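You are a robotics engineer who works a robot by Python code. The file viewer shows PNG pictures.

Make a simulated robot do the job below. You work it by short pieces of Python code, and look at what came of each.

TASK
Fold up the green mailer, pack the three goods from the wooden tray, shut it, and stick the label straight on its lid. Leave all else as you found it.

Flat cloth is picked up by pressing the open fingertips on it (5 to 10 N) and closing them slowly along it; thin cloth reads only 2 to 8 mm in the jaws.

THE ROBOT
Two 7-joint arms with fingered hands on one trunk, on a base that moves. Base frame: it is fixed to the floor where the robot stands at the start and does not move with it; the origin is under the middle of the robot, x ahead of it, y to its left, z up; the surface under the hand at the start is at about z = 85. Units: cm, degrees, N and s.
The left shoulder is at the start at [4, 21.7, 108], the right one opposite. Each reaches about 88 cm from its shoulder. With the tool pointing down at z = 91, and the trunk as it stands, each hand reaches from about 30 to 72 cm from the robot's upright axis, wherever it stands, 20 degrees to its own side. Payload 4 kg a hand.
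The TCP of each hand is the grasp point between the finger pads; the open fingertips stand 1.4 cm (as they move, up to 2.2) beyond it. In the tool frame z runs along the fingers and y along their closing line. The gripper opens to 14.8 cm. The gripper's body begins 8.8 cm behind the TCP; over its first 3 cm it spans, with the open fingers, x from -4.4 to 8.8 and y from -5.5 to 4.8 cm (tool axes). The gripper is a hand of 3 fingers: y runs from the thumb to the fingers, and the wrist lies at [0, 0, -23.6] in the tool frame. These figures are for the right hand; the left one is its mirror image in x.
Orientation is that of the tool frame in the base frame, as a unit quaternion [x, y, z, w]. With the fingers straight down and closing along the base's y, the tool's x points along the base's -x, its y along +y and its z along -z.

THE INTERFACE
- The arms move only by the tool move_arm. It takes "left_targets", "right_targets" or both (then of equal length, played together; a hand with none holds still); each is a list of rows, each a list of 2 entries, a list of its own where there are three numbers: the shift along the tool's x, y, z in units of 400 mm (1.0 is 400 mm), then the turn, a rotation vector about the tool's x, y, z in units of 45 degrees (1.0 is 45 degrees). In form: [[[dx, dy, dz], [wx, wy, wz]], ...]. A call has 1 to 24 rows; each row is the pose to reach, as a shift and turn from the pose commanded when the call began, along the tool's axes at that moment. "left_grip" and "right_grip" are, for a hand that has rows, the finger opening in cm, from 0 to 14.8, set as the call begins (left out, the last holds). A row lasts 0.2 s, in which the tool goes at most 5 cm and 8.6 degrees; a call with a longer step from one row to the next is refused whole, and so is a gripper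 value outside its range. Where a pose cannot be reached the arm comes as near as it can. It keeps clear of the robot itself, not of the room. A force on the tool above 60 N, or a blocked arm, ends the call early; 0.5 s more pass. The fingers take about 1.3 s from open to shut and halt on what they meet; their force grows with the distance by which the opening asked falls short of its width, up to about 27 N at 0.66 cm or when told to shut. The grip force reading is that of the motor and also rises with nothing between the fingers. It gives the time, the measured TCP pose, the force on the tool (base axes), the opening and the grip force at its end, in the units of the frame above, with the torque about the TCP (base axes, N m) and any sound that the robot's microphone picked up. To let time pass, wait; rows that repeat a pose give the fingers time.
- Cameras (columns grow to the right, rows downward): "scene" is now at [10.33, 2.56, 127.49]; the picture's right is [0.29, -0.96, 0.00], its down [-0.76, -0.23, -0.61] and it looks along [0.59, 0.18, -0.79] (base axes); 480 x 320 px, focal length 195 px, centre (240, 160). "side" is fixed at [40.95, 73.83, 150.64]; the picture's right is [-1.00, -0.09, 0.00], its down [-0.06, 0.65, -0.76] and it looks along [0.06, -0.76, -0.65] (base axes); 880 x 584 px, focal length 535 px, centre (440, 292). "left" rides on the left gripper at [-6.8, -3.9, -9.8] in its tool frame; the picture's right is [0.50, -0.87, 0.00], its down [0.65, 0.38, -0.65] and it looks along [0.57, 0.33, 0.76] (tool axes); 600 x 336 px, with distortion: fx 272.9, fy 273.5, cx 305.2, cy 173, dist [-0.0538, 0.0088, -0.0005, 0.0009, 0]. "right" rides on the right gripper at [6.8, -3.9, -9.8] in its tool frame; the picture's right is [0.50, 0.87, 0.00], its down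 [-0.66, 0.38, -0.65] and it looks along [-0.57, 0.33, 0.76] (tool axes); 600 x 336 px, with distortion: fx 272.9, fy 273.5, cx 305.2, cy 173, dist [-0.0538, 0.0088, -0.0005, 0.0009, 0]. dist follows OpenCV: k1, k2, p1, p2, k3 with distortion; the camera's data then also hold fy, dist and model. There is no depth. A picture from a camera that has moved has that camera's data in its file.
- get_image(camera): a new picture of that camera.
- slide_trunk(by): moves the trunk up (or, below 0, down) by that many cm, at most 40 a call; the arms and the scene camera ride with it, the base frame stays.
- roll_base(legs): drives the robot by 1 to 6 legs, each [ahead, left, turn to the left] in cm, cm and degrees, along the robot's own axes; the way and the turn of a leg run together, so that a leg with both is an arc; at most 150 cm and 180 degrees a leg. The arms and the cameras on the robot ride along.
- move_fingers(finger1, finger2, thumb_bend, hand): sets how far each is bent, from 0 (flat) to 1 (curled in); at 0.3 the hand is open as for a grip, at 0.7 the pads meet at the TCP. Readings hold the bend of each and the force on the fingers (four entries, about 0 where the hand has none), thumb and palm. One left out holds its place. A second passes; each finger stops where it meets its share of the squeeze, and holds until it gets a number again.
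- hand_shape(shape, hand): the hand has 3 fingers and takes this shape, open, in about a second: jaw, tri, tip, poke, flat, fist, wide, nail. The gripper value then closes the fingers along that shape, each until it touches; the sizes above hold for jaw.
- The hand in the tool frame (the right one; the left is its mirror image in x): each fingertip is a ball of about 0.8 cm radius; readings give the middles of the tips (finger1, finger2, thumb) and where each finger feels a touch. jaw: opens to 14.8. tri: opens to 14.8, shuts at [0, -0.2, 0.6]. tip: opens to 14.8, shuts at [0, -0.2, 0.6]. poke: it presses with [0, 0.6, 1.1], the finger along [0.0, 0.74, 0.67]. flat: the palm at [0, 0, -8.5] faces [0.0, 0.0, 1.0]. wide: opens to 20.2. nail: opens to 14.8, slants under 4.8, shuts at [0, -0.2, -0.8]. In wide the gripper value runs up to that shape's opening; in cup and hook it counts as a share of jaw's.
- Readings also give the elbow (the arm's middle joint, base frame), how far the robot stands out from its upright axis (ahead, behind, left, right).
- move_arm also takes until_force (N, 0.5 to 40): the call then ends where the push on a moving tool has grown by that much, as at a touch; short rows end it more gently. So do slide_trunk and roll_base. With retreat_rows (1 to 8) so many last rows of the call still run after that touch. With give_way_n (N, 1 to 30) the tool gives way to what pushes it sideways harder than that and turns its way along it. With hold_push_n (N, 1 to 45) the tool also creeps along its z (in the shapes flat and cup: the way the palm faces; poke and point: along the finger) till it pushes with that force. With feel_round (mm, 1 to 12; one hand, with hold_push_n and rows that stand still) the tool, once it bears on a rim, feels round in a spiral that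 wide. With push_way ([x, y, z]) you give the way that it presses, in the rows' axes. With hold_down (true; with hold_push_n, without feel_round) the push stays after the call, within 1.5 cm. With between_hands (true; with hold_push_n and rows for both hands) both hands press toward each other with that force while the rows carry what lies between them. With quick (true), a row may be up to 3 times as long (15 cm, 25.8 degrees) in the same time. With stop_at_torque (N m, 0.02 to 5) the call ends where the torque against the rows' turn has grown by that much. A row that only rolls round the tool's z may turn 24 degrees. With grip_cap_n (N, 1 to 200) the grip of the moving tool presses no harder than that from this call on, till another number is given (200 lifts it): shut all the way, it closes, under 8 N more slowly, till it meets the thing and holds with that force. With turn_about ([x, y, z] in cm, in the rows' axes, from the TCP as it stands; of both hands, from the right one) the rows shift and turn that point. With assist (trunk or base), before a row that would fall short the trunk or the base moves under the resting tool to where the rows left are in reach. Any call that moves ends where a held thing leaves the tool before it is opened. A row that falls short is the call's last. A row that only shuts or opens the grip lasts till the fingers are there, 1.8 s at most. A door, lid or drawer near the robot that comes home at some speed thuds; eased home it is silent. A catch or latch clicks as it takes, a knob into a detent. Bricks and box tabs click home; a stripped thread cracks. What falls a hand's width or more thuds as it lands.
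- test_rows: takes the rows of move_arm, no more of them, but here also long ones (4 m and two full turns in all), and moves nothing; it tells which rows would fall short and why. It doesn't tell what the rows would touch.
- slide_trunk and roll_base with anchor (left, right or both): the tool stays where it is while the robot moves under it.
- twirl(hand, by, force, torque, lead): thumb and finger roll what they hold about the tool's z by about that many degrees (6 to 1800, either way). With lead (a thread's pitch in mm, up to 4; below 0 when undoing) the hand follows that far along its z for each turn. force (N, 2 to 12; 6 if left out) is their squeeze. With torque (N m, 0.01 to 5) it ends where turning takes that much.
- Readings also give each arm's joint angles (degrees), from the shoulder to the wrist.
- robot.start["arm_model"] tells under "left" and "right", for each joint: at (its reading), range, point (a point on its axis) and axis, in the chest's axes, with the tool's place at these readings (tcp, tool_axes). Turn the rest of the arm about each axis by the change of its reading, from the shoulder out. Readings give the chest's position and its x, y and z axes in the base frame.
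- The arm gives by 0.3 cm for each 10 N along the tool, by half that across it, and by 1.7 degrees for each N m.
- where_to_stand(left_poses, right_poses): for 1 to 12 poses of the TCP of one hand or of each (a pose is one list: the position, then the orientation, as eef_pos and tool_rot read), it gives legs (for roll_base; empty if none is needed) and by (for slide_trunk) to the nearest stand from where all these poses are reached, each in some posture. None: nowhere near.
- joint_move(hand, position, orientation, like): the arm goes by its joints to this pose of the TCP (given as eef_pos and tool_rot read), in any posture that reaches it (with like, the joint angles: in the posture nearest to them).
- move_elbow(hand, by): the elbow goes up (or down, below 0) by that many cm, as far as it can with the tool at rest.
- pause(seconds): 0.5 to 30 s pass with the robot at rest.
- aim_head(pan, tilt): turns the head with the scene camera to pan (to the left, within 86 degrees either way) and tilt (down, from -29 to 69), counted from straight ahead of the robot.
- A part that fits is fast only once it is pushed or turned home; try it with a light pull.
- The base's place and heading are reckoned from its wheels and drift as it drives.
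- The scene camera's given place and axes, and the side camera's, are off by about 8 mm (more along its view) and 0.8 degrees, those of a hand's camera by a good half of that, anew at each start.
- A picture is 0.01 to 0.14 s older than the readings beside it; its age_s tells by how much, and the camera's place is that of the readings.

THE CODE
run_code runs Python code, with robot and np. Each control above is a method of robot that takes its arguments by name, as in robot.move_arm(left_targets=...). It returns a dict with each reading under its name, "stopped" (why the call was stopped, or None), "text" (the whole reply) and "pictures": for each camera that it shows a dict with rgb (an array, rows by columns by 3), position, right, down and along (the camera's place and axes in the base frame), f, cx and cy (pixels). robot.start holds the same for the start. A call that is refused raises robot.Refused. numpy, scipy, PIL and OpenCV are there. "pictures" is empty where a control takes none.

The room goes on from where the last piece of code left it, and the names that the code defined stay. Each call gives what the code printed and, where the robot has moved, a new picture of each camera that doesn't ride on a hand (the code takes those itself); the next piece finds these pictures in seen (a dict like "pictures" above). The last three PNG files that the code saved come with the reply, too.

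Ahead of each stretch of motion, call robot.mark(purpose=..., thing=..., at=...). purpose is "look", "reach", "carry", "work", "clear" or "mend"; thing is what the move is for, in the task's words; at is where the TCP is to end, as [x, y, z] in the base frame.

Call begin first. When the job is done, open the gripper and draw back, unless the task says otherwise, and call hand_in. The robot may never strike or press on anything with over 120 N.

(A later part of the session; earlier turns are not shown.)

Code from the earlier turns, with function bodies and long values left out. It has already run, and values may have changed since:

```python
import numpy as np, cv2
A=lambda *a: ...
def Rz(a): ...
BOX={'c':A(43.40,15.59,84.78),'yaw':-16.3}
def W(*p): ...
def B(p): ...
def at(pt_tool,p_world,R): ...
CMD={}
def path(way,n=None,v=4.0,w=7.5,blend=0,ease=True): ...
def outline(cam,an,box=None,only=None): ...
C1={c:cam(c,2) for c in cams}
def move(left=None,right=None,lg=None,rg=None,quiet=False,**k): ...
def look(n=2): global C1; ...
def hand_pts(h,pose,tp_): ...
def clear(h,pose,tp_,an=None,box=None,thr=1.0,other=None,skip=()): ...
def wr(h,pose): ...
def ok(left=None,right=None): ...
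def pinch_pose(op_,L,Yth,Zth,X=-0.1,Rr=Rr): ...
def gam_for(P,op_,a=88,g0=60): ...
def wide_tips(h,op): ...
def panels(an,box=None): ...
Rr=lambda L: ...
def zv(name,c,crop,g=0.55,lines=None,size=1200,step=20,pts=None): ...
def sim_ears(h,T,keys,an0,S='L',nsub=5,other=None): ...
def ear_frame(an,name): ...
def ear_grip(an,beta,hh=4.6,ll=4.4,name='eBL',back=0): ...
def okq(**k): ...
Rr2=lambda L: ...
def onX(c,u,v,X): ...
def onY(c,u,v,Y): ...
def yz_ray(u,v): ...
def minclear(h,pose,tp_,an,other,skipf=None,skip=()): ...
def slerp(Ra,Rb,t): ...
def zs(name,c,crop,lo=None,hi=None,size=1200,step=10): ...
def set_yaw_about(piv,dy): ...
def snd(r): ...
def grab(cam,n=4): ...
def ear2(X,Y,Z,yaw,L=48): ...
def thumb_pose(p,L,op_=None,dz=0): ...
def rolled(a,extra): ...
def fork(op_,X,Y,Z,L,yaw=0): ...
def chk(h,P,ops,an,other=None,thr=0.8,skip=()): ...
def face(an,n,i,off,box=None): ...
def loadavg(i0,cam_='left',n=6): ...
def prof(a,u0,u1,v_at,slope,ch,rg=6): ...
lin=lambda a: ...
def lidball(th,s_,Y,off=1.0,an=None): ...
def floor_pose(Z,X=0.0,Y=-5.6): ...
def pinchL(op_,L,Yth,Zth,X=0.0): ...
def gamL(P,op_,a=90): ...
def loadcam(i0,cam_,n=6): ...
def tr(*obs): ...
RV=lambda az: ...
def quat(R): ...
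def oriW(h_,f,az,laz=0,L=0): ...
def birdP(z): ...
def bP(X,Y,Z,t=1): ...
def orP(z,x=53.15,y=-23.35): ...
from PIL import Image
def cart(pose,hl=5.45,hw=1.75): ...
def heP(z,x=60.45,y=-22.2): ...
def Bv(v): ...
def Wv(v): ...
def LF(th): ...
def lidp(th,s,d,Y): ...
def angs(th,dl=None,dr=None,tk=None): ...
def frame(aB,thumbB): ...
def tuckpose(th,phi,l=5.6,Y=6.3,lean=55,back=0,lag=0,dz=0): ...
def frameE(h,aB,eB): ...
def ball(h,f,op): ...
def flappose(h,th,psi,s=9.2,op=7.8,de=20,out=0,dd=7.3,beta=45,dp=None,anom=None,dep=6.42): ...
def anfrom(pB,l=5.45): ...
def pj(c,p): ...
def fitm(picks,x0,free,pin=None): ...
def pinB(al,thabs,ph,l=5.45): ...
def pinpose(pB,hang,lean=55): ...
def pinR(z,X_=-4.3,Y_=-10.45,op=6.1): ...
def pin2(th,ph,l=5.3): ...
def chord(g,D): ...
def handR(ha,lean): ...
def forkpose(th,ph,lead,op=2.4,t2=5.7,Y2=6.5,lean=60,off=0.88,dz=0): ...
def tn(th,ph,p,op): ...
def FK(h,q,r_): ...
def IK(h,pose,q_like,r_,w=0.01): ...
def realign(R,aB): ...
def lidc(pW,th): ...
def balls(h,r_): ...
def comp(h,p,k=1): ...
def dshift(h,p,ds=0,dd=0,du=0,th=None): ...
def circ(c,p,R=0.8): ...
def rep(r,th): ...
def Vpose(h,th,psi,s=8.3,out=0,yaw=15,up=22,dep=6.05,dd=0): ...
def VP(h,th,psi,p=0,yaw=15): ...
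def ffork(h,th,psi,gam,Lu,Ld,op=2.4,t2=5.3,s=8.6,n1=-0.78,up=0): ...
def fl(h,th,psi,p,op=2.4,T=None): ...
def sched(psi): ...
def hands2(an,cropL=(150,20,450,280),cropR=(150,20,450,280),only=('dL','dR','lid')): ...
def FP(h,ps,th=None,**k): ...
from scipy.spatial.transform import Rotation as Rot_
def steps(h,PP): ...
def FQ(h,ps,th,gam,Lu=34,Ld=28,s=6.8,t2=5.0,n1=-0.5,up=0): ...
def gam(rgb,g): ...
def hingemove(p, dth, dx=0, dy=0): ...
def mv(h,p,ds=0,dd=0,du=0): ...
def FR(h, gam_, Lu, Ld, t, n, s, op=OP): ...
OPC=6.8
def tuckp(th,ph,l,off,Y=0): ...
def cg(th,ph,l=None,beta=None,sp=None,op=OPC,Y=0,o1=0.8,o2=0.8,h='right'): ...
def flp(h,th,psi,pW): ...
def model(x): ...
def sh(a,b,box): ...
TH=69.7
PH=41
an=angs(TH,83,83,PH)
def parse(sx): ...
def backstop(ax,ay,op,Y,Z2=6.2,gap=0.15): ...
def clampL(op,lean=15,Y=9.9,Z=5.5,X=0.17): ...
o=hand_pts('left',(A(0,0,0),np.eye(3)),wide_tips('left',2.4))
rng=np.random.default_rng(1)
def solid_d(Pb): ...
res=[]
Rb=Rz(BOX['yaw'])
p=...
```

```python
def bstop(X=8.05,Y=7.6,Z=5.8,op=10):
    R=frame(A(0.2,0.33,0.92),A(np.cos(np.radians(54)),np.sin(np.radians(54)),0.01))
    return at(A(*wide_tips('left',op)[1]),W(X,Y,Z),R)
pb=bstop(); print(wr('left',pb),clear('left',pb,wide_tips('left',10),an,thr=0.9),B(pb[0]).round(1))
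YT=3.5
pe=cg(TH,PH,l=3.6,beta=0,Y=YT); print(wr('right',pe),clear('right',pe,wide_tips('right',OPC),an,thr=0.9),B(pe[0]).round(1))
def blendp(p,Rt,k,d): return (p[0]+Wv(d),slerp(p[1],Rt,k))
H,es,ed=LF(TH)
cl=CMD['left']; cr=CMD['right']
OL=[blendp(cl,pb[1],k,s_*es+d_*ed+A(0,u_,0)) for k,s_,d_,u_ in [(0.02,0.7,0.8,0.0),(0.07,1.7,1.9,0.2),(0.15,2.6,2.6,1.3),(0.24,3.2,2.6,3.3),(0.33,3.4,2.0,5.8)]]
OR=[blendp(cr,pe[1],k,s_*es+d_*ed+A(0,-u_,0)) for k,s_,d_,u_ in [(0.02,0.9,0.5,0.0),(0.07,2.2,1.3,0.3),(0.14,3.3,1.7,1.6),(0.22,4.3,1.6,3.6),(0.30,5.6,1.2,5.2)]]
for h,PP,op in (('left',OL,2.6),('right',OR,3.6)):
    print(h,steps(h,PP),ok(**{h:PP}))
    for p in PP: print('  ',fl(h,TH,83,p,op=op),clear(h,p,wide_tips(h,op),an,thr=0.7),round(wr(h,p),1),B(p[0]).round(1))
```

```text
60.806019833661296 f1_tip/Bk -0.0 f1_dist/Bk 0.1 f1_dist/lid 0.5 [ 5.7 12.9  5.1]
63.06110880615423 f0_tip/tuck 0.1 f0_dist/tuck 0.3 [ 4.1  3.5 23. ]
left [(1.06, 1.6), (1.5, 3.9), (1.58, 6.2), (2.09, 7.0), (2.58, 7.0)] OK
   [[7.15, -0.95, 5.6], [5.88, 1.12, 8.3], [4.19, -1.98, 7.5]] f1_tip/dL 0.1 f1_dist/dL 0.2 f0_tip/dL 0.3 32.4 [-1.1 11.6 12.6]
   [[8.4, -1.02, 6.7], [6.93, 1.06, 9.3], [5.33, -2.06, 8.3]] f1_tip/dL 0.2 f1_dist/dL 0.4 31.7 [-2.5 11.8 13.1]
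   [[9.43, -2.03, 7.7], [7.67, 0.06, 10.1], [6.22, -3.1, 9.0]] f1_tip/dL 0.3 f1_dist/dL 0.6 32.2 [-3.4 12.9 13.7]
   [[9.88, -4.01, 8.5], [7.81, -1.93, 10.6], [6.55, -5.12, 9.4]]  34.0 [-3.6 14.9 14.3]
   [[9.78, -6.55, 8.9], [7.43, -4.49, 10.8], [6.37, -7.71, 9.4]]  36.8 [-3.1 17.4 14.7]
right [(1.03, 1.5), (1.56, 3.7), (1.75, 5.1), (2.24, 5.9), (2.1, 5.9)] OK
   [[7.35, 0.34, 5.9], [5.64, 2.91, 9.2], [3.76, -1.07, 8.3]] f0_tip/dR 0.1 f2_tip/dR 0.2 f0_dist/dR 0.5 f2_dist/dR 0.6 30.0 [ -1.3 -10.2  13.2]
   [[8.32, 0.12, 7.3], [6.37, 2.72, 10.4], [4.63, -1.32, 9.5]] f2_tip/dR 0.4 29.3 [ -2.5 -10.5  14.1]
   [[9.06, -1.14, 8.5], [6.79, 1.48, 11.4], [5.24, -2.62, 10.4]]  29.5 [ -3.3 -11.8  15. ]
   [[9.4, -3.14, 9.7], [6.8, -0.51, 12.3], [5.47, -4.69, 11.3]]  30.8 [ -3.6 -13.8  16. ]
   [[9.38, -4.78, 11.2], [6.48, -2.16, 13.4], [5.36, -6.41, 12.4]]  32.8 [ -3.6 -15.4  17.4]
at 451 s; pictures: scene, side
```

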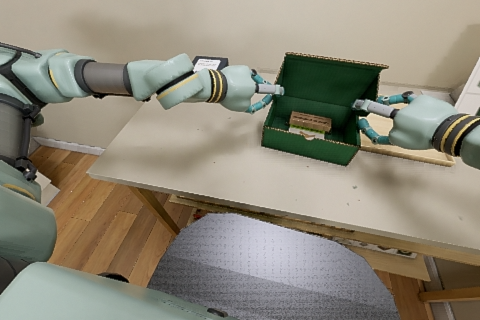

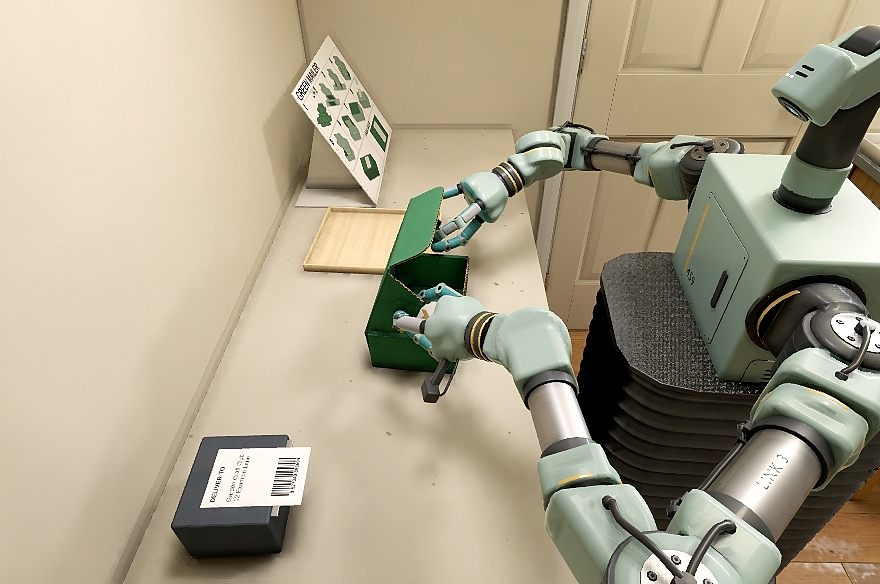

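```python
pe=cg(TH,PH,l=3.7,beta=-5,Y=YT); pre=(pe[0]+A(0,0,0.7),pe[1]); pb1=bstop(X=8.35)
def wp(pB,p0,p1,k): return (W(*pB),slerp(p0[1],p1[1],k))
WL=[OL[-1],wp((1.0,21,12.5),OL[-1],pb,0.4),wp((7.0,19.8,8.8),OL[-1],pb,0.85),wp((7.9,15.2,6.0),OL[-1],pb,1),pb1]
WR=[OR[-1],wp((-2.5,-16,22.5),OR[-1],pe,0.3),wp((0.5,-10,27),OR[-1],pe,0.68),wp((3.0,-1,26),OR[-1],pe,0.95),pre]
n=12
PL=path(WL,n=n,blend=2); PR=path(WR,n=n,blend=2)
def steps2(p0,PP):
    o=[];pr=p0
    for p in PP: o.append((round(float(np.linalg.norm(p[0]-pr[0])),1),round(float(np.degrees(Rot_.from_matrix(pr[1].T@p[1]).magnitude())),1))); pr=p
    return o
print(len(PL),steps2(OL[-1],PL),steps2(OR[-1],PR))
print(ok(OL+PL,OR+PR))
for a_,b_ in zip(PL,PR):
    print(B(a_[0]).round(1),round(wr('left',a_),1),clear('left',a_,wide_tips('left',10),an,thr=1.0),'|',B(b_[0]).round(1),round(wr('right',b_),1),clear('right',b_,wide_tips('right',OPC),an,thr=1.0))
def hh(pl_,opl,pr_,opr):
    _,Q1,R1=hand_pts('left',pl_,wide_tips('left',opl)); _,Q2,R2=hand_pts('right',pr_,wide_tips('right',opr))
    return round(float((np.linalg.norm(Q1[:,None]-Q2[None],axis=2)-R1[:,None]-R2[None]).min()),1)
print(hh(pb,10,pre,OPC),hh(pb,10,cg(45,70,l=3.8,Y=YT),OPC),hh(pb,10,cg(25,104,l=4.4,Y=YT),OPC))
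```

```text
12 [(0.8, 2.9), (1.5, 5.3), (1.5, 5.3), (1.5, 5.3), (1.5, 5.3), (1.6, 5.3), (1.6, 5.3), (1.6, 5.3), (2.0, 5.3), (2.8, 4.3), (2.8, 2.2), (1.6, 0.0)] [(1.1, 2.9), (2.0, 5.2), (1.9, 5.2), (2.0, 5.2), (2.4, 5.2), (2.4, 5.2), (2.7, 5.0), (2.8, 3.8), (2.8, 3.8), (2.8, 3.0), (2.8, 1.5), (1.5, 0.7)]
OK
[-2.6 17.9 14.4] 38.3  | [ -3.4 -15.5  18.4] 34.1 
[-1.5 18.8 13.8] 40.9  | [ -3.  -15.7  20.3] 36.7 
[-0.4 19.7 13.3] 43.6  | [ -2.5 -15.6  22.1] 39.6 
[ 0.7 20.5 12.7] 46.3  | [ -1.7 -14.5  23.6] 42.7 
[ 1.9 20.8 11.9] 49.1  | [ -0.9 -12.7  25. ] 45.9 
[ 3.2 20.6 11.1] 51.9  | [  0.  -10.9  26.3] 49.3 
[ 4.6 20.3 10.3] 54.9  | [ 0.9 -8.5 26.8] 52.5 
[ 6.  20.   9.4] 57.8  | [ 1.7 -5.8 26.5] 54.8 
[ 7.1 18.8  8.3] 60.5  | [ 2.4 -3.1 26.2] 57.3 
[ 7.6 16.5  6.8] 62.1  | [ 3.1 -0.4 25.7] 59.5 
[ 7.  14.1  5.5] 62.1  | [ 3.6  2.1 24.7] 60.9 f0_tip/tuck 1.0
[ 6.  12.9  5.1] 61.1 f1_tip/Bk 0.3 f1_dist/Bk 0.4 f1_dist/lid 0.7 | [ 3.9  3.5 24.1] 61.6 f0_tip/tuck 0.7 f0_dist/tuck 0.8
5.6 5.0 6.4
at 451 s; pictures: scene, side
```

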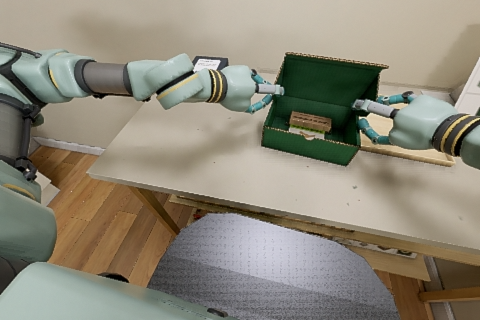

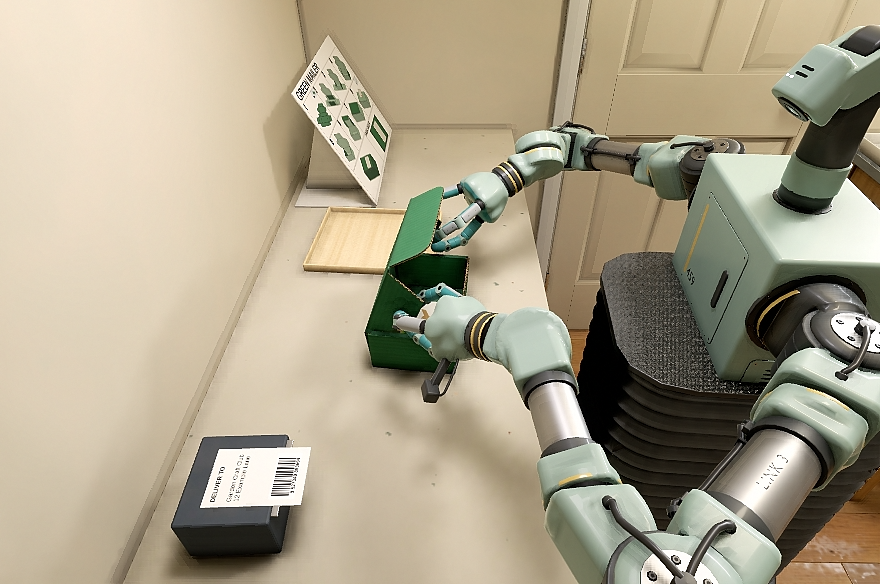

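```python
robot.mark(purpose='clear',thing='dust flaps of the mailer',at=[float(v) for v in OR[-1][0]])
r=move(OL,OR,lg=2.6,grip_cap_n=20,quiet=True)
print(r['stopped'],r['left_finger forces'],r['right_finger forces'])
look()
hands2(an,(150,0,450,260),(150,0,450,260),only=('dL','dR','lid','oL','oR','tuck')).save('/tmp/h.png')
zv('/tmp/a.png',C1['scene'],(250,45,400,175),0.6,step=10,size=1050,lines=outline(C1['scene'],an,only=['lid','dL','dR','F','oL','oR']))
zv('/tmp/b.png',C1['side'],(350,180,480,385),0.6,step=10,size=1030,lines=outline(C1['side'],an,only=['lid','dL','dR','F','oL','oR','tuck']))
```

```text
None [0.1, 0.0, 0.0, 0.0, 0.1, 0.0] [0.0, 0.1, 0.1, 0.1, 0.0, 0.1]
at 453 s; pictures: scene, side, h.png, a.png, b.png
```

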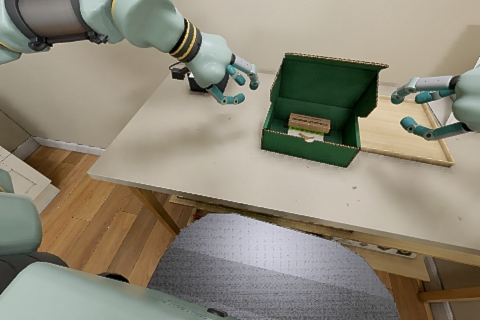

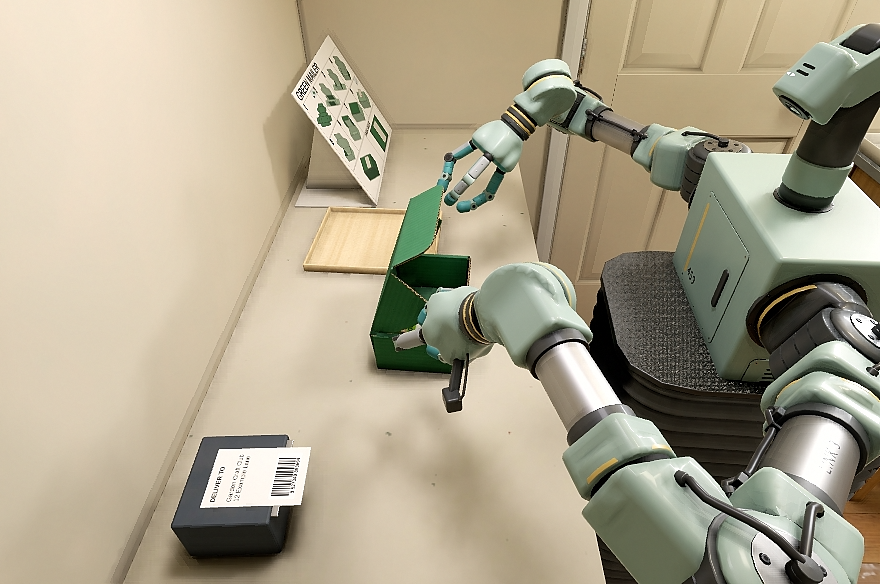

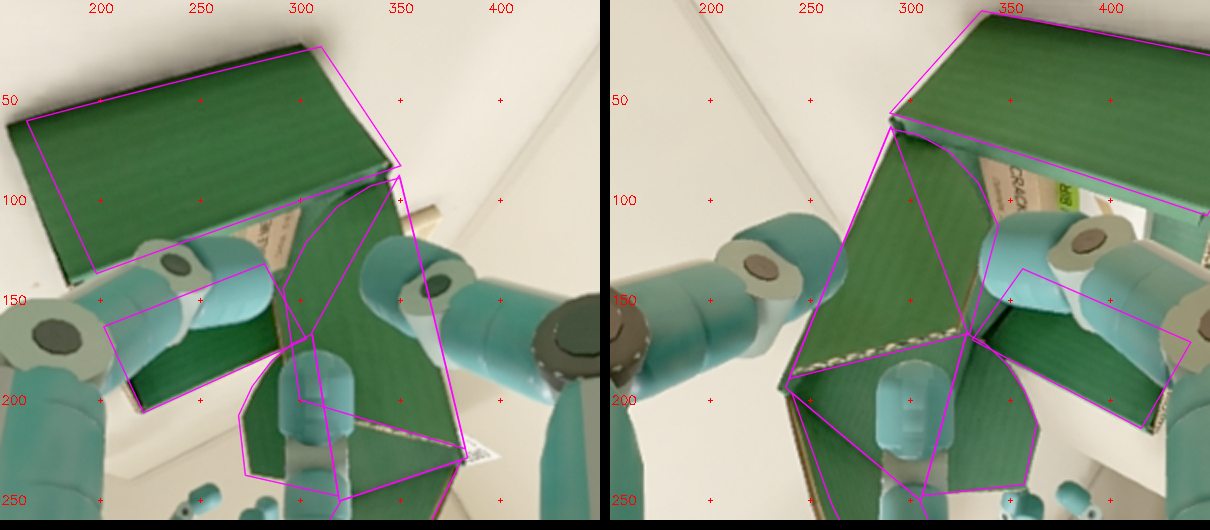

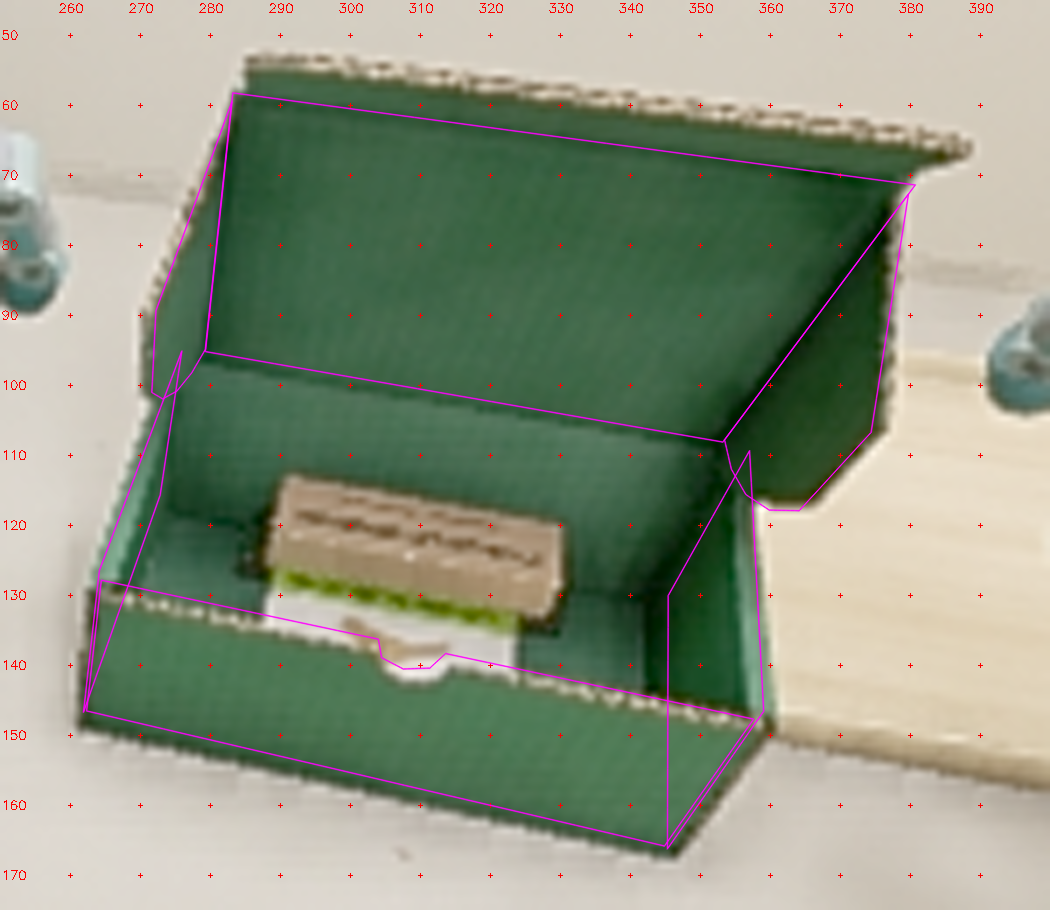

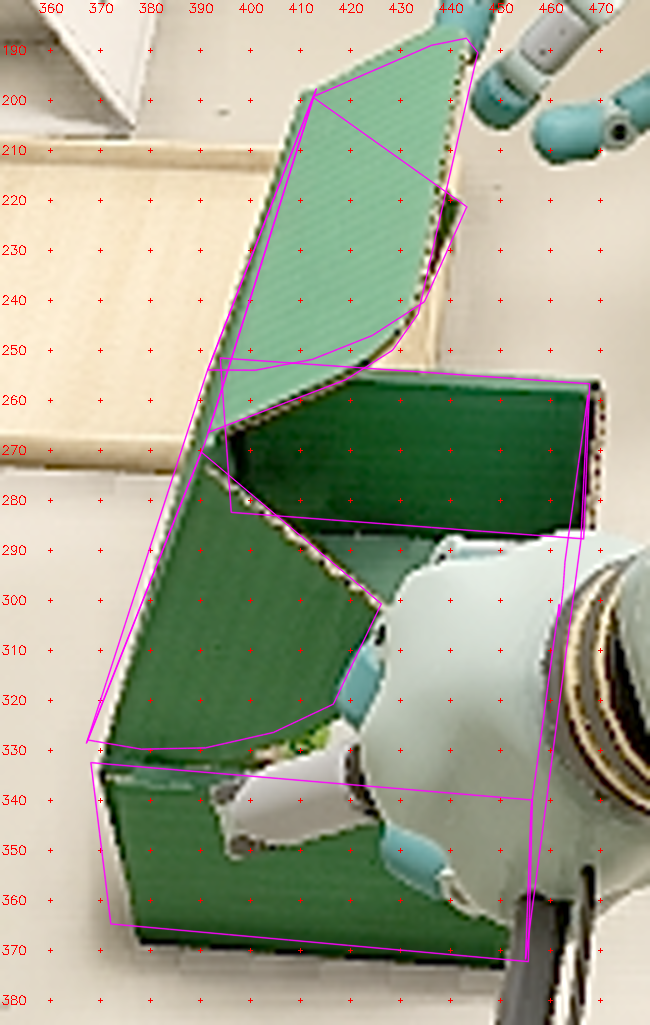

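```python
zv('/tmp/a.png',C1['left'],(270,60,370,160),0.5,step=10,size=800)
zv('/tmp/b.png',C1['right'],(270,40,370,140),0.5,step=10,size=800)
S=C1['scene']; D=C1['side']; Lc=C1['left']; Rc=C1['right']
picks=[(S,'ftopL',(262.6,129.2)),(S,'ftopR',(360.5,149)),(S,'fbotL',(261,148.8)),(S,'fbotR',(346.5,167.3)),(S,'ttL',(285.5,53.6)),(S,'ttR',(387,66.8)),
(D,'bbotL',(378,368.5)),(D,'btopL',(370,334.5)),(D,'ftopR',(470,256.5)),(D,'lidcR',(410.8,198.5)),(D,'lidcL',(389,269)),(D,'flL',(425.5,302)),(D,'flR',(441.5,220.5)),
(Lc,'btopL',(346,82)),(Lc,'fbotL',(153,62)),(Lc,'bbotL',(302,21)),(Lc,'ftopL',(184,142)),(Lc,'lidcL',(382,230)),(Rc,'btopR',(290,59)),(Rc,'lidcR',(235,194)),(Rc,'bbotR',(340,8)),(Rc,'flR',(324,164))]
x=fitm(picks,[49.6,6.3,-3.3,0,70,PH,80,80],[0,1,2,3,4,5,6,7])
x=fitm(picks,[49.6,6.3,-3.3,0,70,PH,80,80],[0,1,2,4,5,6,7])
```

```text
x [48.82  5.72 -0.93  1.18 71.22 42.06 77.78 81.93] res [0.19, -0.09, -0.28, -0.29, 0.02, 0.05, -0.19, 0.07, 0.15, 0.13, -0.12, -0.13, -0.17, -0.1, 0.24, 0.1, -0.1, 0.06, 0.1, -0.23, 0.39, -0.1, 0.04, 0.02, -0.07, -0.08, -0.07, -0.13, -0.15, 0.2, 0.01, -0.12, 0.23, -0.2, 0.17, 0.12, 0.21, -0.22, -0.03, 0.05, 0.06, -0.29, -0.07, 0.15]
x [48.97  5.67 -0.72  0.   72.42 42.24 77.   82.6 ] res [0.22, 0.17, -0.36, -0.09, 0.09, 0.17, -0.25, 0.11, 0.19, 0.16, -0.06, -0.13, -0.28, -0.12, 0.29, 0.09, -0.14, 0.25, 0.07, -0.25, 0.43, -0.12, 0.06, 0.03, -0.1, -0.08, -0.11, -0.11, -0.1, -0.04, 0.12, -0.14, 0.09, -0.41, 0.13, 0.15, 0.17, -0.24, -0.07, 0.03, -0.13, -0.34, -0.09, 0.15]
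at 453 s; pictures: a.png, b.png
```

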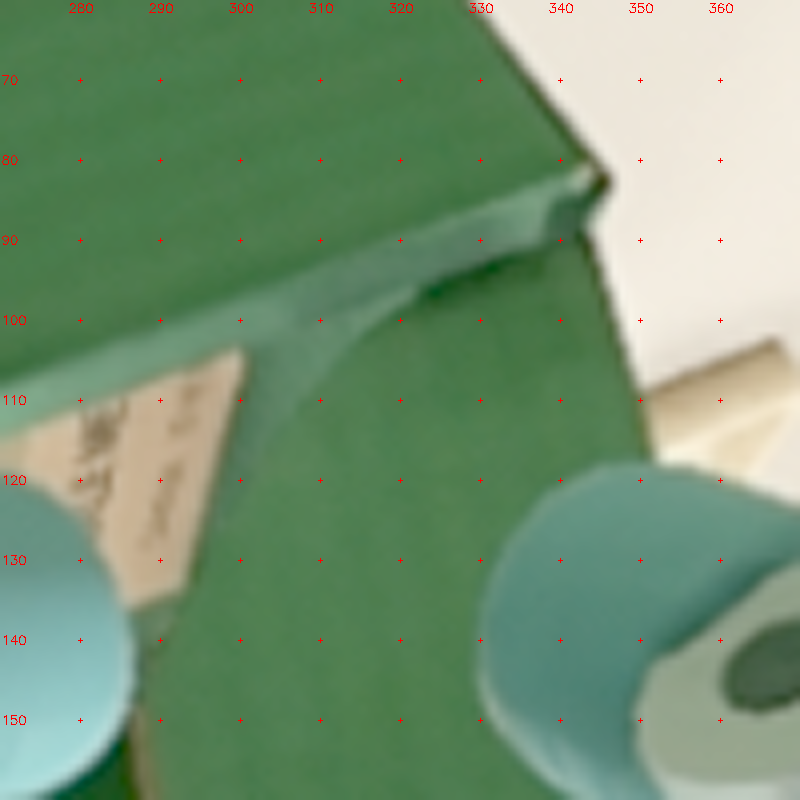

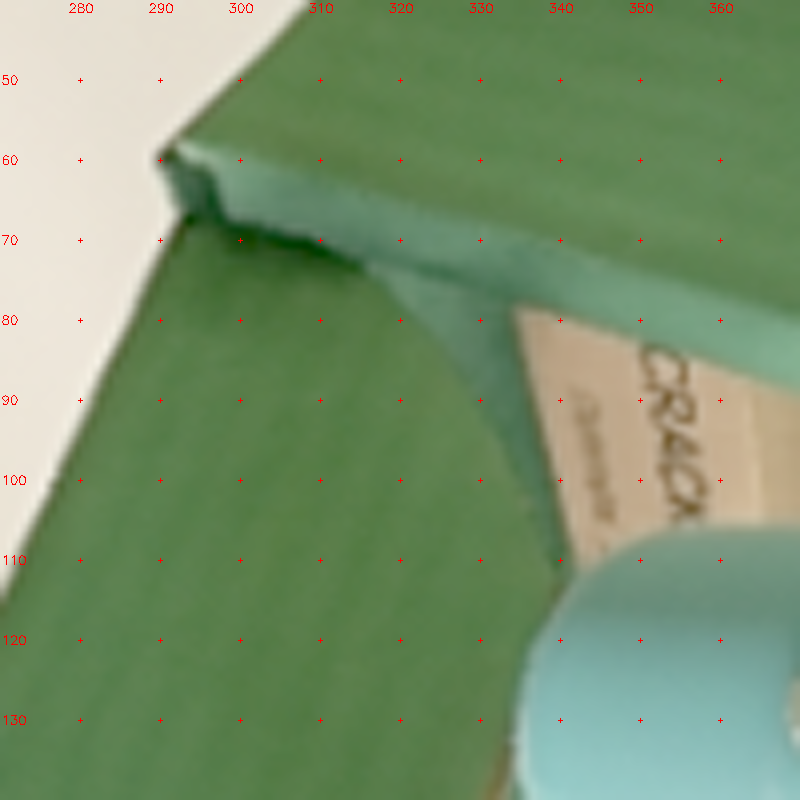

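```python
BOX['c']=A(48.9,5.7,85); BOX['yaw']=-0.85; TH=72; PH=42
an=angs(TH,80,82,PH)
pb=bstop(); pb1=bstop(X=8.2)
pe=cg(TH,PH,l=3.7,beta=-5,Y=YT); pre=(pe[0]+A(0,0,0.6),pe[1])
cl=CMD['left']; cr=CMD['right']
WL=[cl,wp((1.2,21,12.5),cl,pb,0.4),wp((7.0,19.8,8.8),cl,pb,0.85),wp((7.9,15.2,6.0),cl,pb,1),pb1]
WR=[cr,wp((-2.0,-16,22.8),cr,pe,0.3),wp((1.0,-10,27.2),cr,pe,0.68),wp((3.5,-1,26.2),cr,pe,0.95),pre]
PL=path(WL,n=12,blend=2); PR=path(WR,n=12,blend=2)
res_=ok(PL,PR); print(res_)
for a_,b_ in zip(PL,PR):
    c1=clear('left',a_,wide_tips('left',10),an,thr=1.0); c2=clear('right',b_,wide_tips('right',OPC),an,thr=1.0)
    if c1 or c2: print(B(a_[0]).round(1),c1,'|',B(b_[0]).round(1),c2)
if res_=='OK':
    robot.mark(purpose='reach',thing='tuck and lid of the mailer',at=[float(v) for v in pre[0]])
    r=move(PL,PR,lg=10,rg=OPC)
    look()
    hands2(an,(100,0,500,336),(100,0,500,336),only=('dL','dR','lid','oL','oR','tuck','Bk')).save('/tmp/h.png')
    zv('/tmp/a.png',C1['scene'],(250,25,400,175),0.6,step=10,size=1050,lines=outline(C1['scene'],an,only=['lid','dL','dR','F','oL','oR']))
```

```text
OK
[ 6.9 14.   5.5]  | [ 4.2  2.1 24.8] f0_tip/tuck 0.9
[ 5.9 12.9  5.1] f1_tip/Bk 0.1 f1_dist/Bk 0.3 f1_dist/lid 0.6 | [ 4.5  3.5 24.2] f0_tip/tuck 0.6 f0_dist/tuck 0.7
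t 456.9 stopped: None
  left tcpB [ 6.   12.86  5.15] F_B [-0.8  -0.21  0.  ] open 9.95 gf 0.1 ff [0.0, 0.1, 0.0, 0.1, 0.1, 0.0] q [102.1, 19.9, -105.7, 58.4, -83.4, 101.9, 56.1]
     tipsB [[0.31, 13.52, 5.45], [8.33, 7.55, 5.95], [9.1, 16.94, 2.34]]
  right tcpB [ 4.45  3.48 24.15] F_B [ 0.4  -0.19  0.  ] open 6.7 gf 0.0 ff [0.1, 0.0, 0.0, 0.0, 0.0, 0.0] q [115.7, 1.0, -85.0, 51.1, -127.7, 135.6, 63.1]
     tipsB [[0.38, 3.5, 23.12], [6.51, 7.13, 23.76], [6.53, -0.16, 23.72]]
  + left joints allow a turn about the tool's z of : [220.0, -120.0]
  + right joints allow a turn about the tool's z of : [120.0, -240.0]
   left err [ 0.13 -0.03  0.09] 0.3 elbow [35.06, 40.08, 113.22]
   right err [-0.04 -0.02 -0.09] 0.3 elbow [33.0, -10.21, 122.66]
at 457 s; pictures: scene, side, h.png, a.png
```

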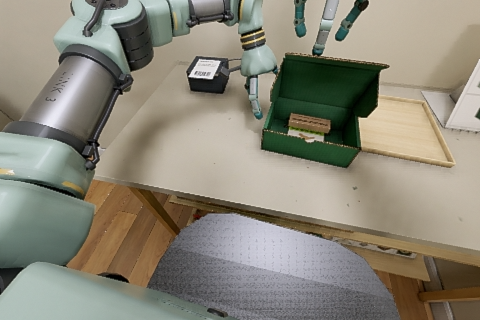

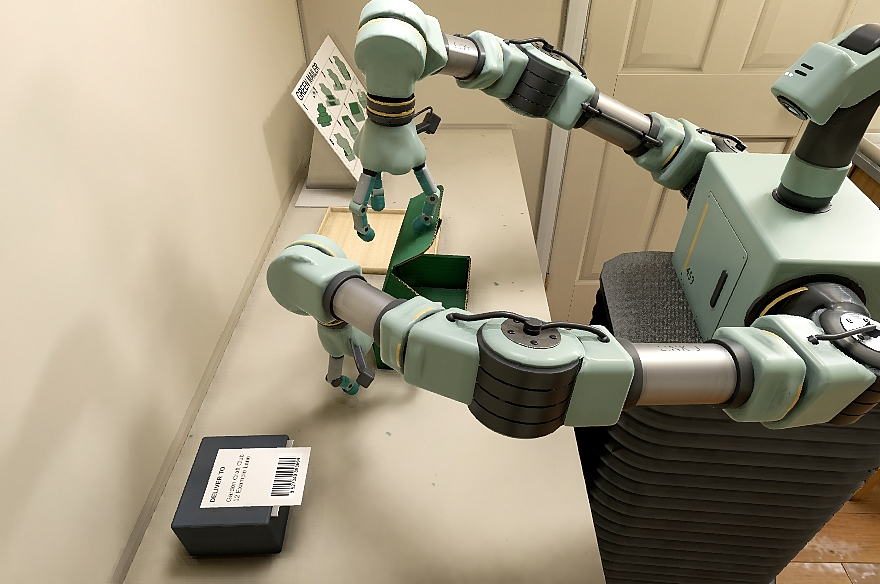

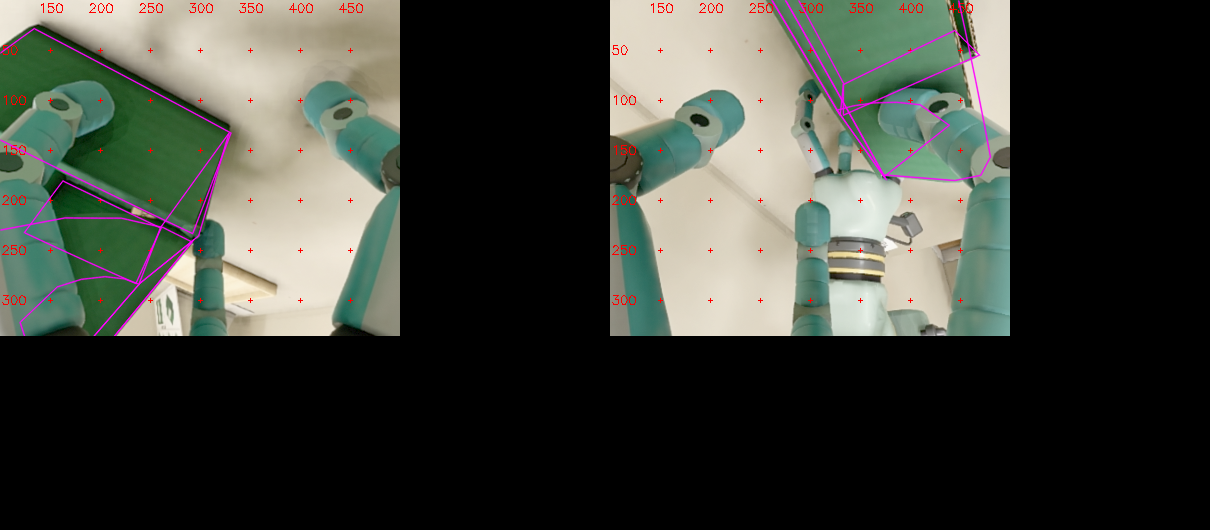

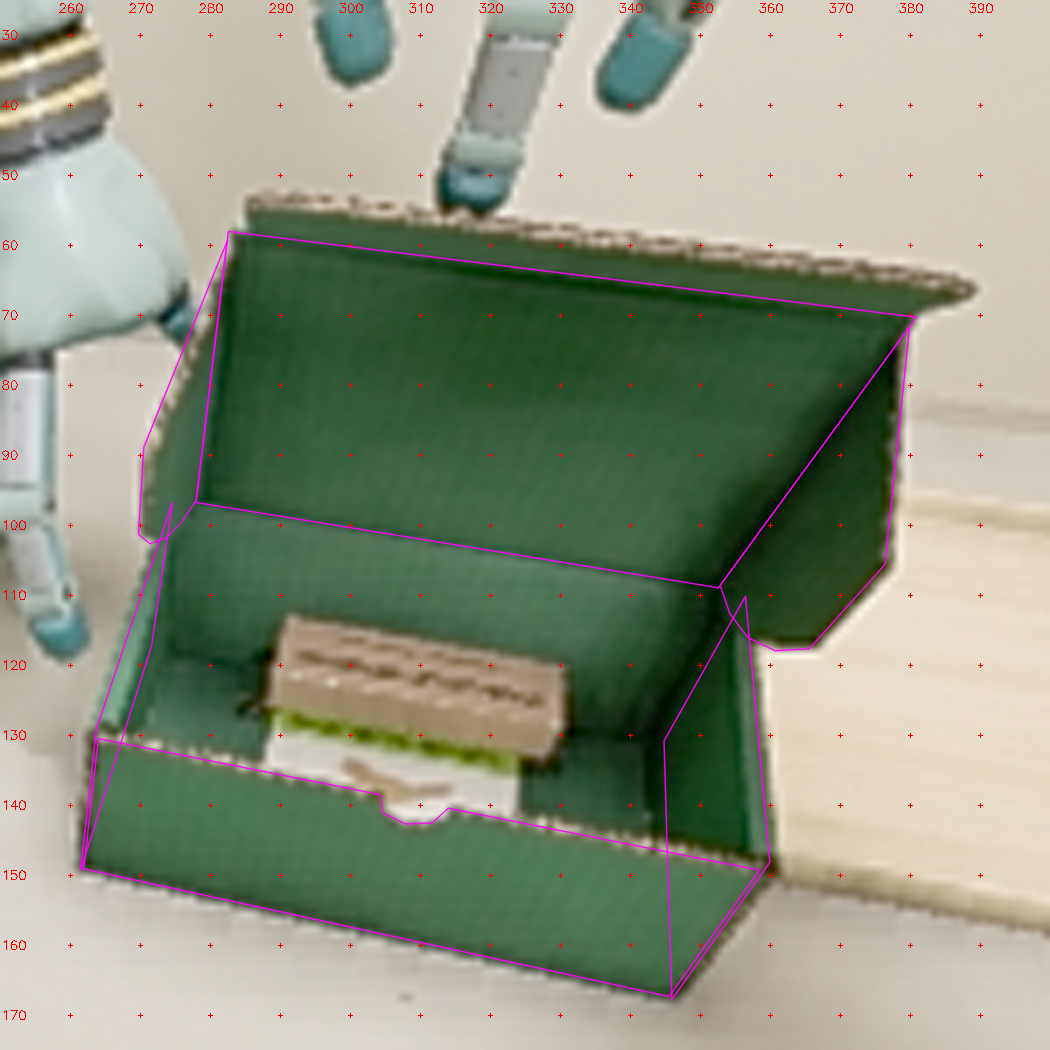

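```python
PR=[cg(th,ph,l=3.8,beta=b_,Y=YT) for th,ph,b_ in [(72,42,-5),(70,48,-5),(67,52,-4.5),(63.5,55,-4),(60,57,-3),(57,59,-2)]]
PL=[bstop(X=xx) for xx in (8.1,8.0,7.95,7.95,7.95,7.95)]
print(steps('right',PR))
robot.mark(purpose='work',thing='lid of the mailer',at=[float(v) for v in PR[-1][0]])
r=move(PL,PR,until_force=9)
look()
an=angs(57,87,87,59)
def both_cams(an,only=('dL','dR','lid','oL','oR','tuck','Bk','F'),g=0.6):
    ims=[]
    for k in ('left','right'):
        zv('/tmp/t1.png',C1[k],(0,0,600,336),g,step=50,size=1200,lines=outline(C1[k],an,only=list(only)) if an else None); ims.append(np.array(Image.open('/tmp/t1.png').convert('RGB')))
    import os; os.remove('/tmp/t1.png'); return Image.fromarray(np.vstack(ims))
both_cams(an).save('/tmp/h.png')
zv('/tmp/a.png',C1['scene'],(250,45,400,175),0.6,step=10,size=1050,lines=outline(C1['scene'],an,only=['lid','dL','dR','F','oL','oR','tuck']))
zv('/tmp/b.png',C1['side'],(350,160,490,330),0.6,step=10,size=1030,lines=outline(C1['side'],an,only=['lid','dL','dR','F','oR','tuck']))
```

```text
[(0.56, 0.0), (0.95, 0.0), (1.11, 0.5), (1.18, 0.5), (1.13, 1.0), (0.99, 1.0)]
t 460.2 stopped: stopped in row 6 (right hand): the force on the tool changed by as much as was asked; the commanded pose now lies on the row's line, as far along as the tool got
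  left tcpB [ 5.69 12.98  5.1 ] F_B [-0.11  0.4  -0.3 ] open 9.95 gf 0.1 ff [0.0, 0.0, 0.0, 0.0, 0.1, 0.0] q [102.1, 20.4, -105.5, 59.6, -83.4, 101.4, 56.9]
     tipsB [[0.0, 13.64, 5.4], [8.02, 7.67, 5.9], [8.78, 17.06, 2.29]]
  right tcpB [ 0.63  3.41 20.46] F_B [2.48 1.14 3.5 ] open 6.93 gf 0.1 ff [2.0, 0.6, 0.0, 0.1, 1.9, 0.1] q [110.9, 6.3, -81.2, 67.7, -127.3, 135.5, 74.9]
     tipsB [[-3.68, 3.43, 19.72], [2.81, 7.11, 19.91], [2.7, -0.22, 19.93]]
  + right_touch : [[3.93, 2.22, 1.51], [-3.16, 2.43, 1.09], [0.39, -4.03, 1.0]]
  + left joints allow a turn about the tool's z of : [220.0, -120.0]
  + right joints allow a turn about the tool's z of : [120.0, -250.0]
  + stopped in row 6 (right hand) : the force on the tool changed by as much as was asked; the commanded pose now lies on the row's line, as far along as the tool got
   left err [0.07 0.08 0.04] 0.3 elbow [35.25, 40.83, 113.31]
   right err [ 0.17 -0.09  0.37] 0.2 elbow [34.31, -13.59, 120.19]
at 460 s; pictures: scene, side, h.png, a.png, b.png
```

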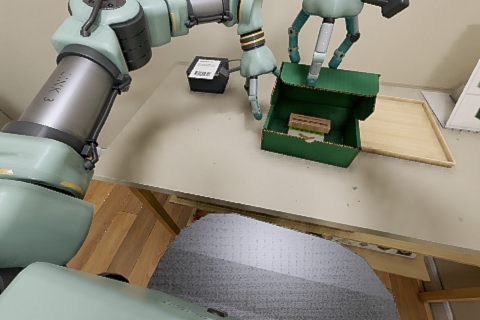

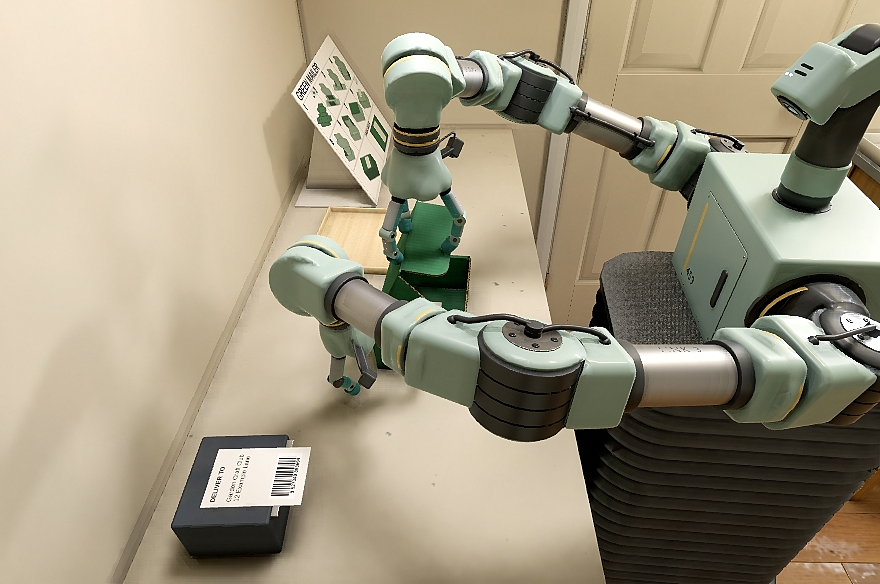

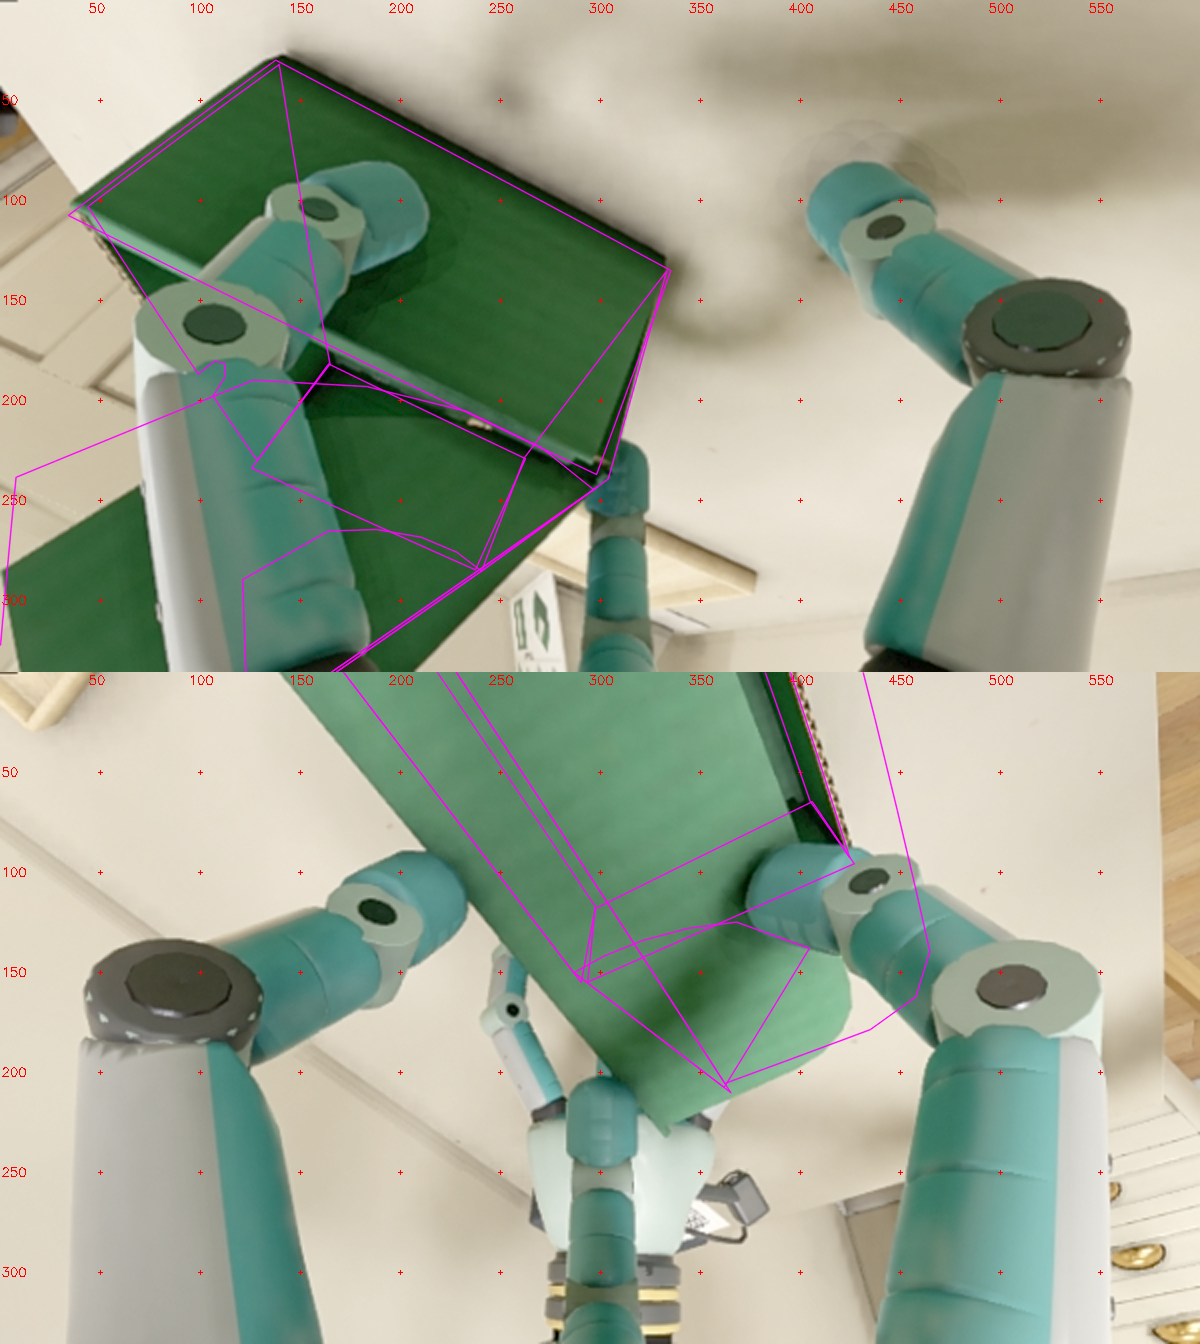

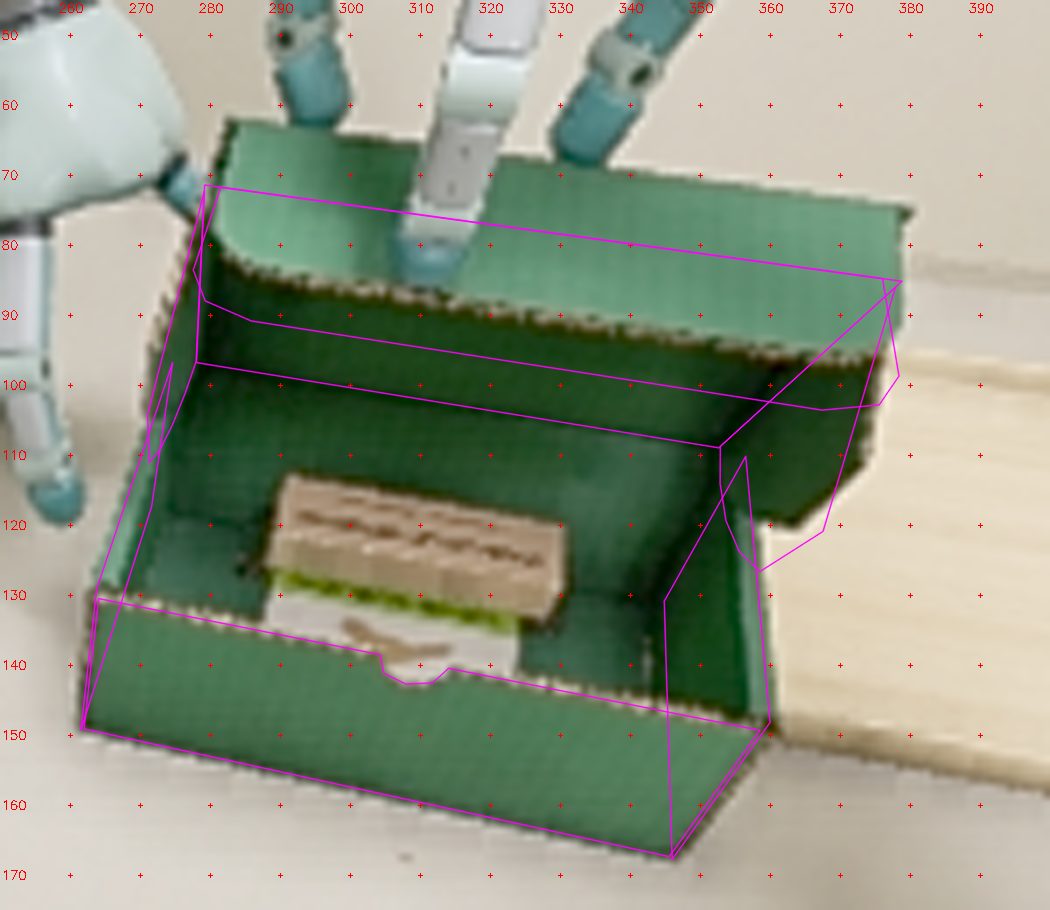

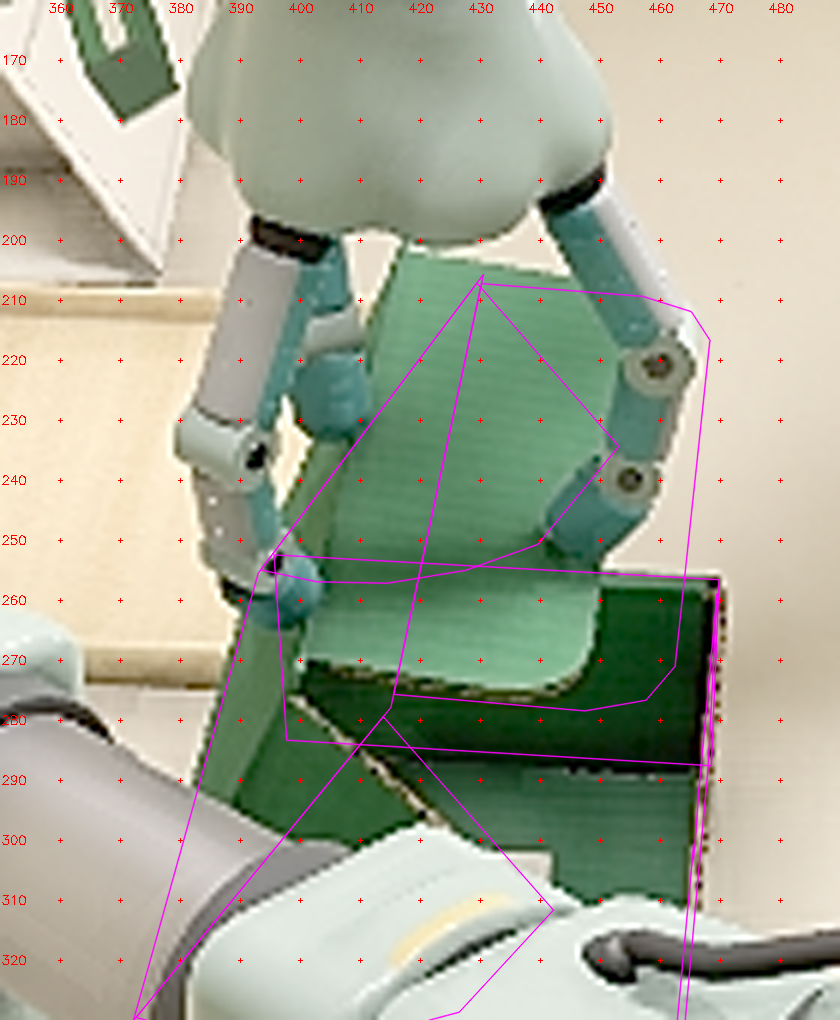

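```python
S=C1['scene']; D=C1['side']; Lc=C1['left']; Rc=C1['right']
picks=[(S,'lidcL',(282.3,62)),(S,'lidcR',(380.5,75)),(D,'lidcR',(417.5,200.5)),(D,'lidcL',(398.5,273)),(Rc,'lidcL',(333,231)),(S,'ttR',(376.5,95)),(S,'ttL',(283.5,82)),(D,'ttL',(446,274))]
x=fitm(picks,[48.9,5.7,-0.85,0,66,70,80,80],[4,5])
TH=x[4]; PH=x[5]
zv('/tmp/a.png',Lc,(130,160,330,300),0.4,step=10,size=1200)
look(6)
an=angs(TH,82,82,PH)
zv('/tmp/b.png',C1['scene'],(340,85,390,135),0.45,step=5,size=900,lines=outline(C1['scene'],an,only=['dR']))
zv('/tmp/c.png',C1['scene'],(255,70,305,120),0.45,step=5,size=900,lines=outline(C1['scene'],an,only=['dL']))
```

```text
x [48.9   5.7  -0.85  0.   66.99 75.81 80.   80.  ] res [-0.2, 0.03, -0.01, -0.03, 0.19, -0.15, 0.3, -0.26, 0.32, 0.09, -0.29, -0.08, -0.49, -0.26, -0.41, -0.02]
at 460 s; pictures: a.png, b.png, c.png
```

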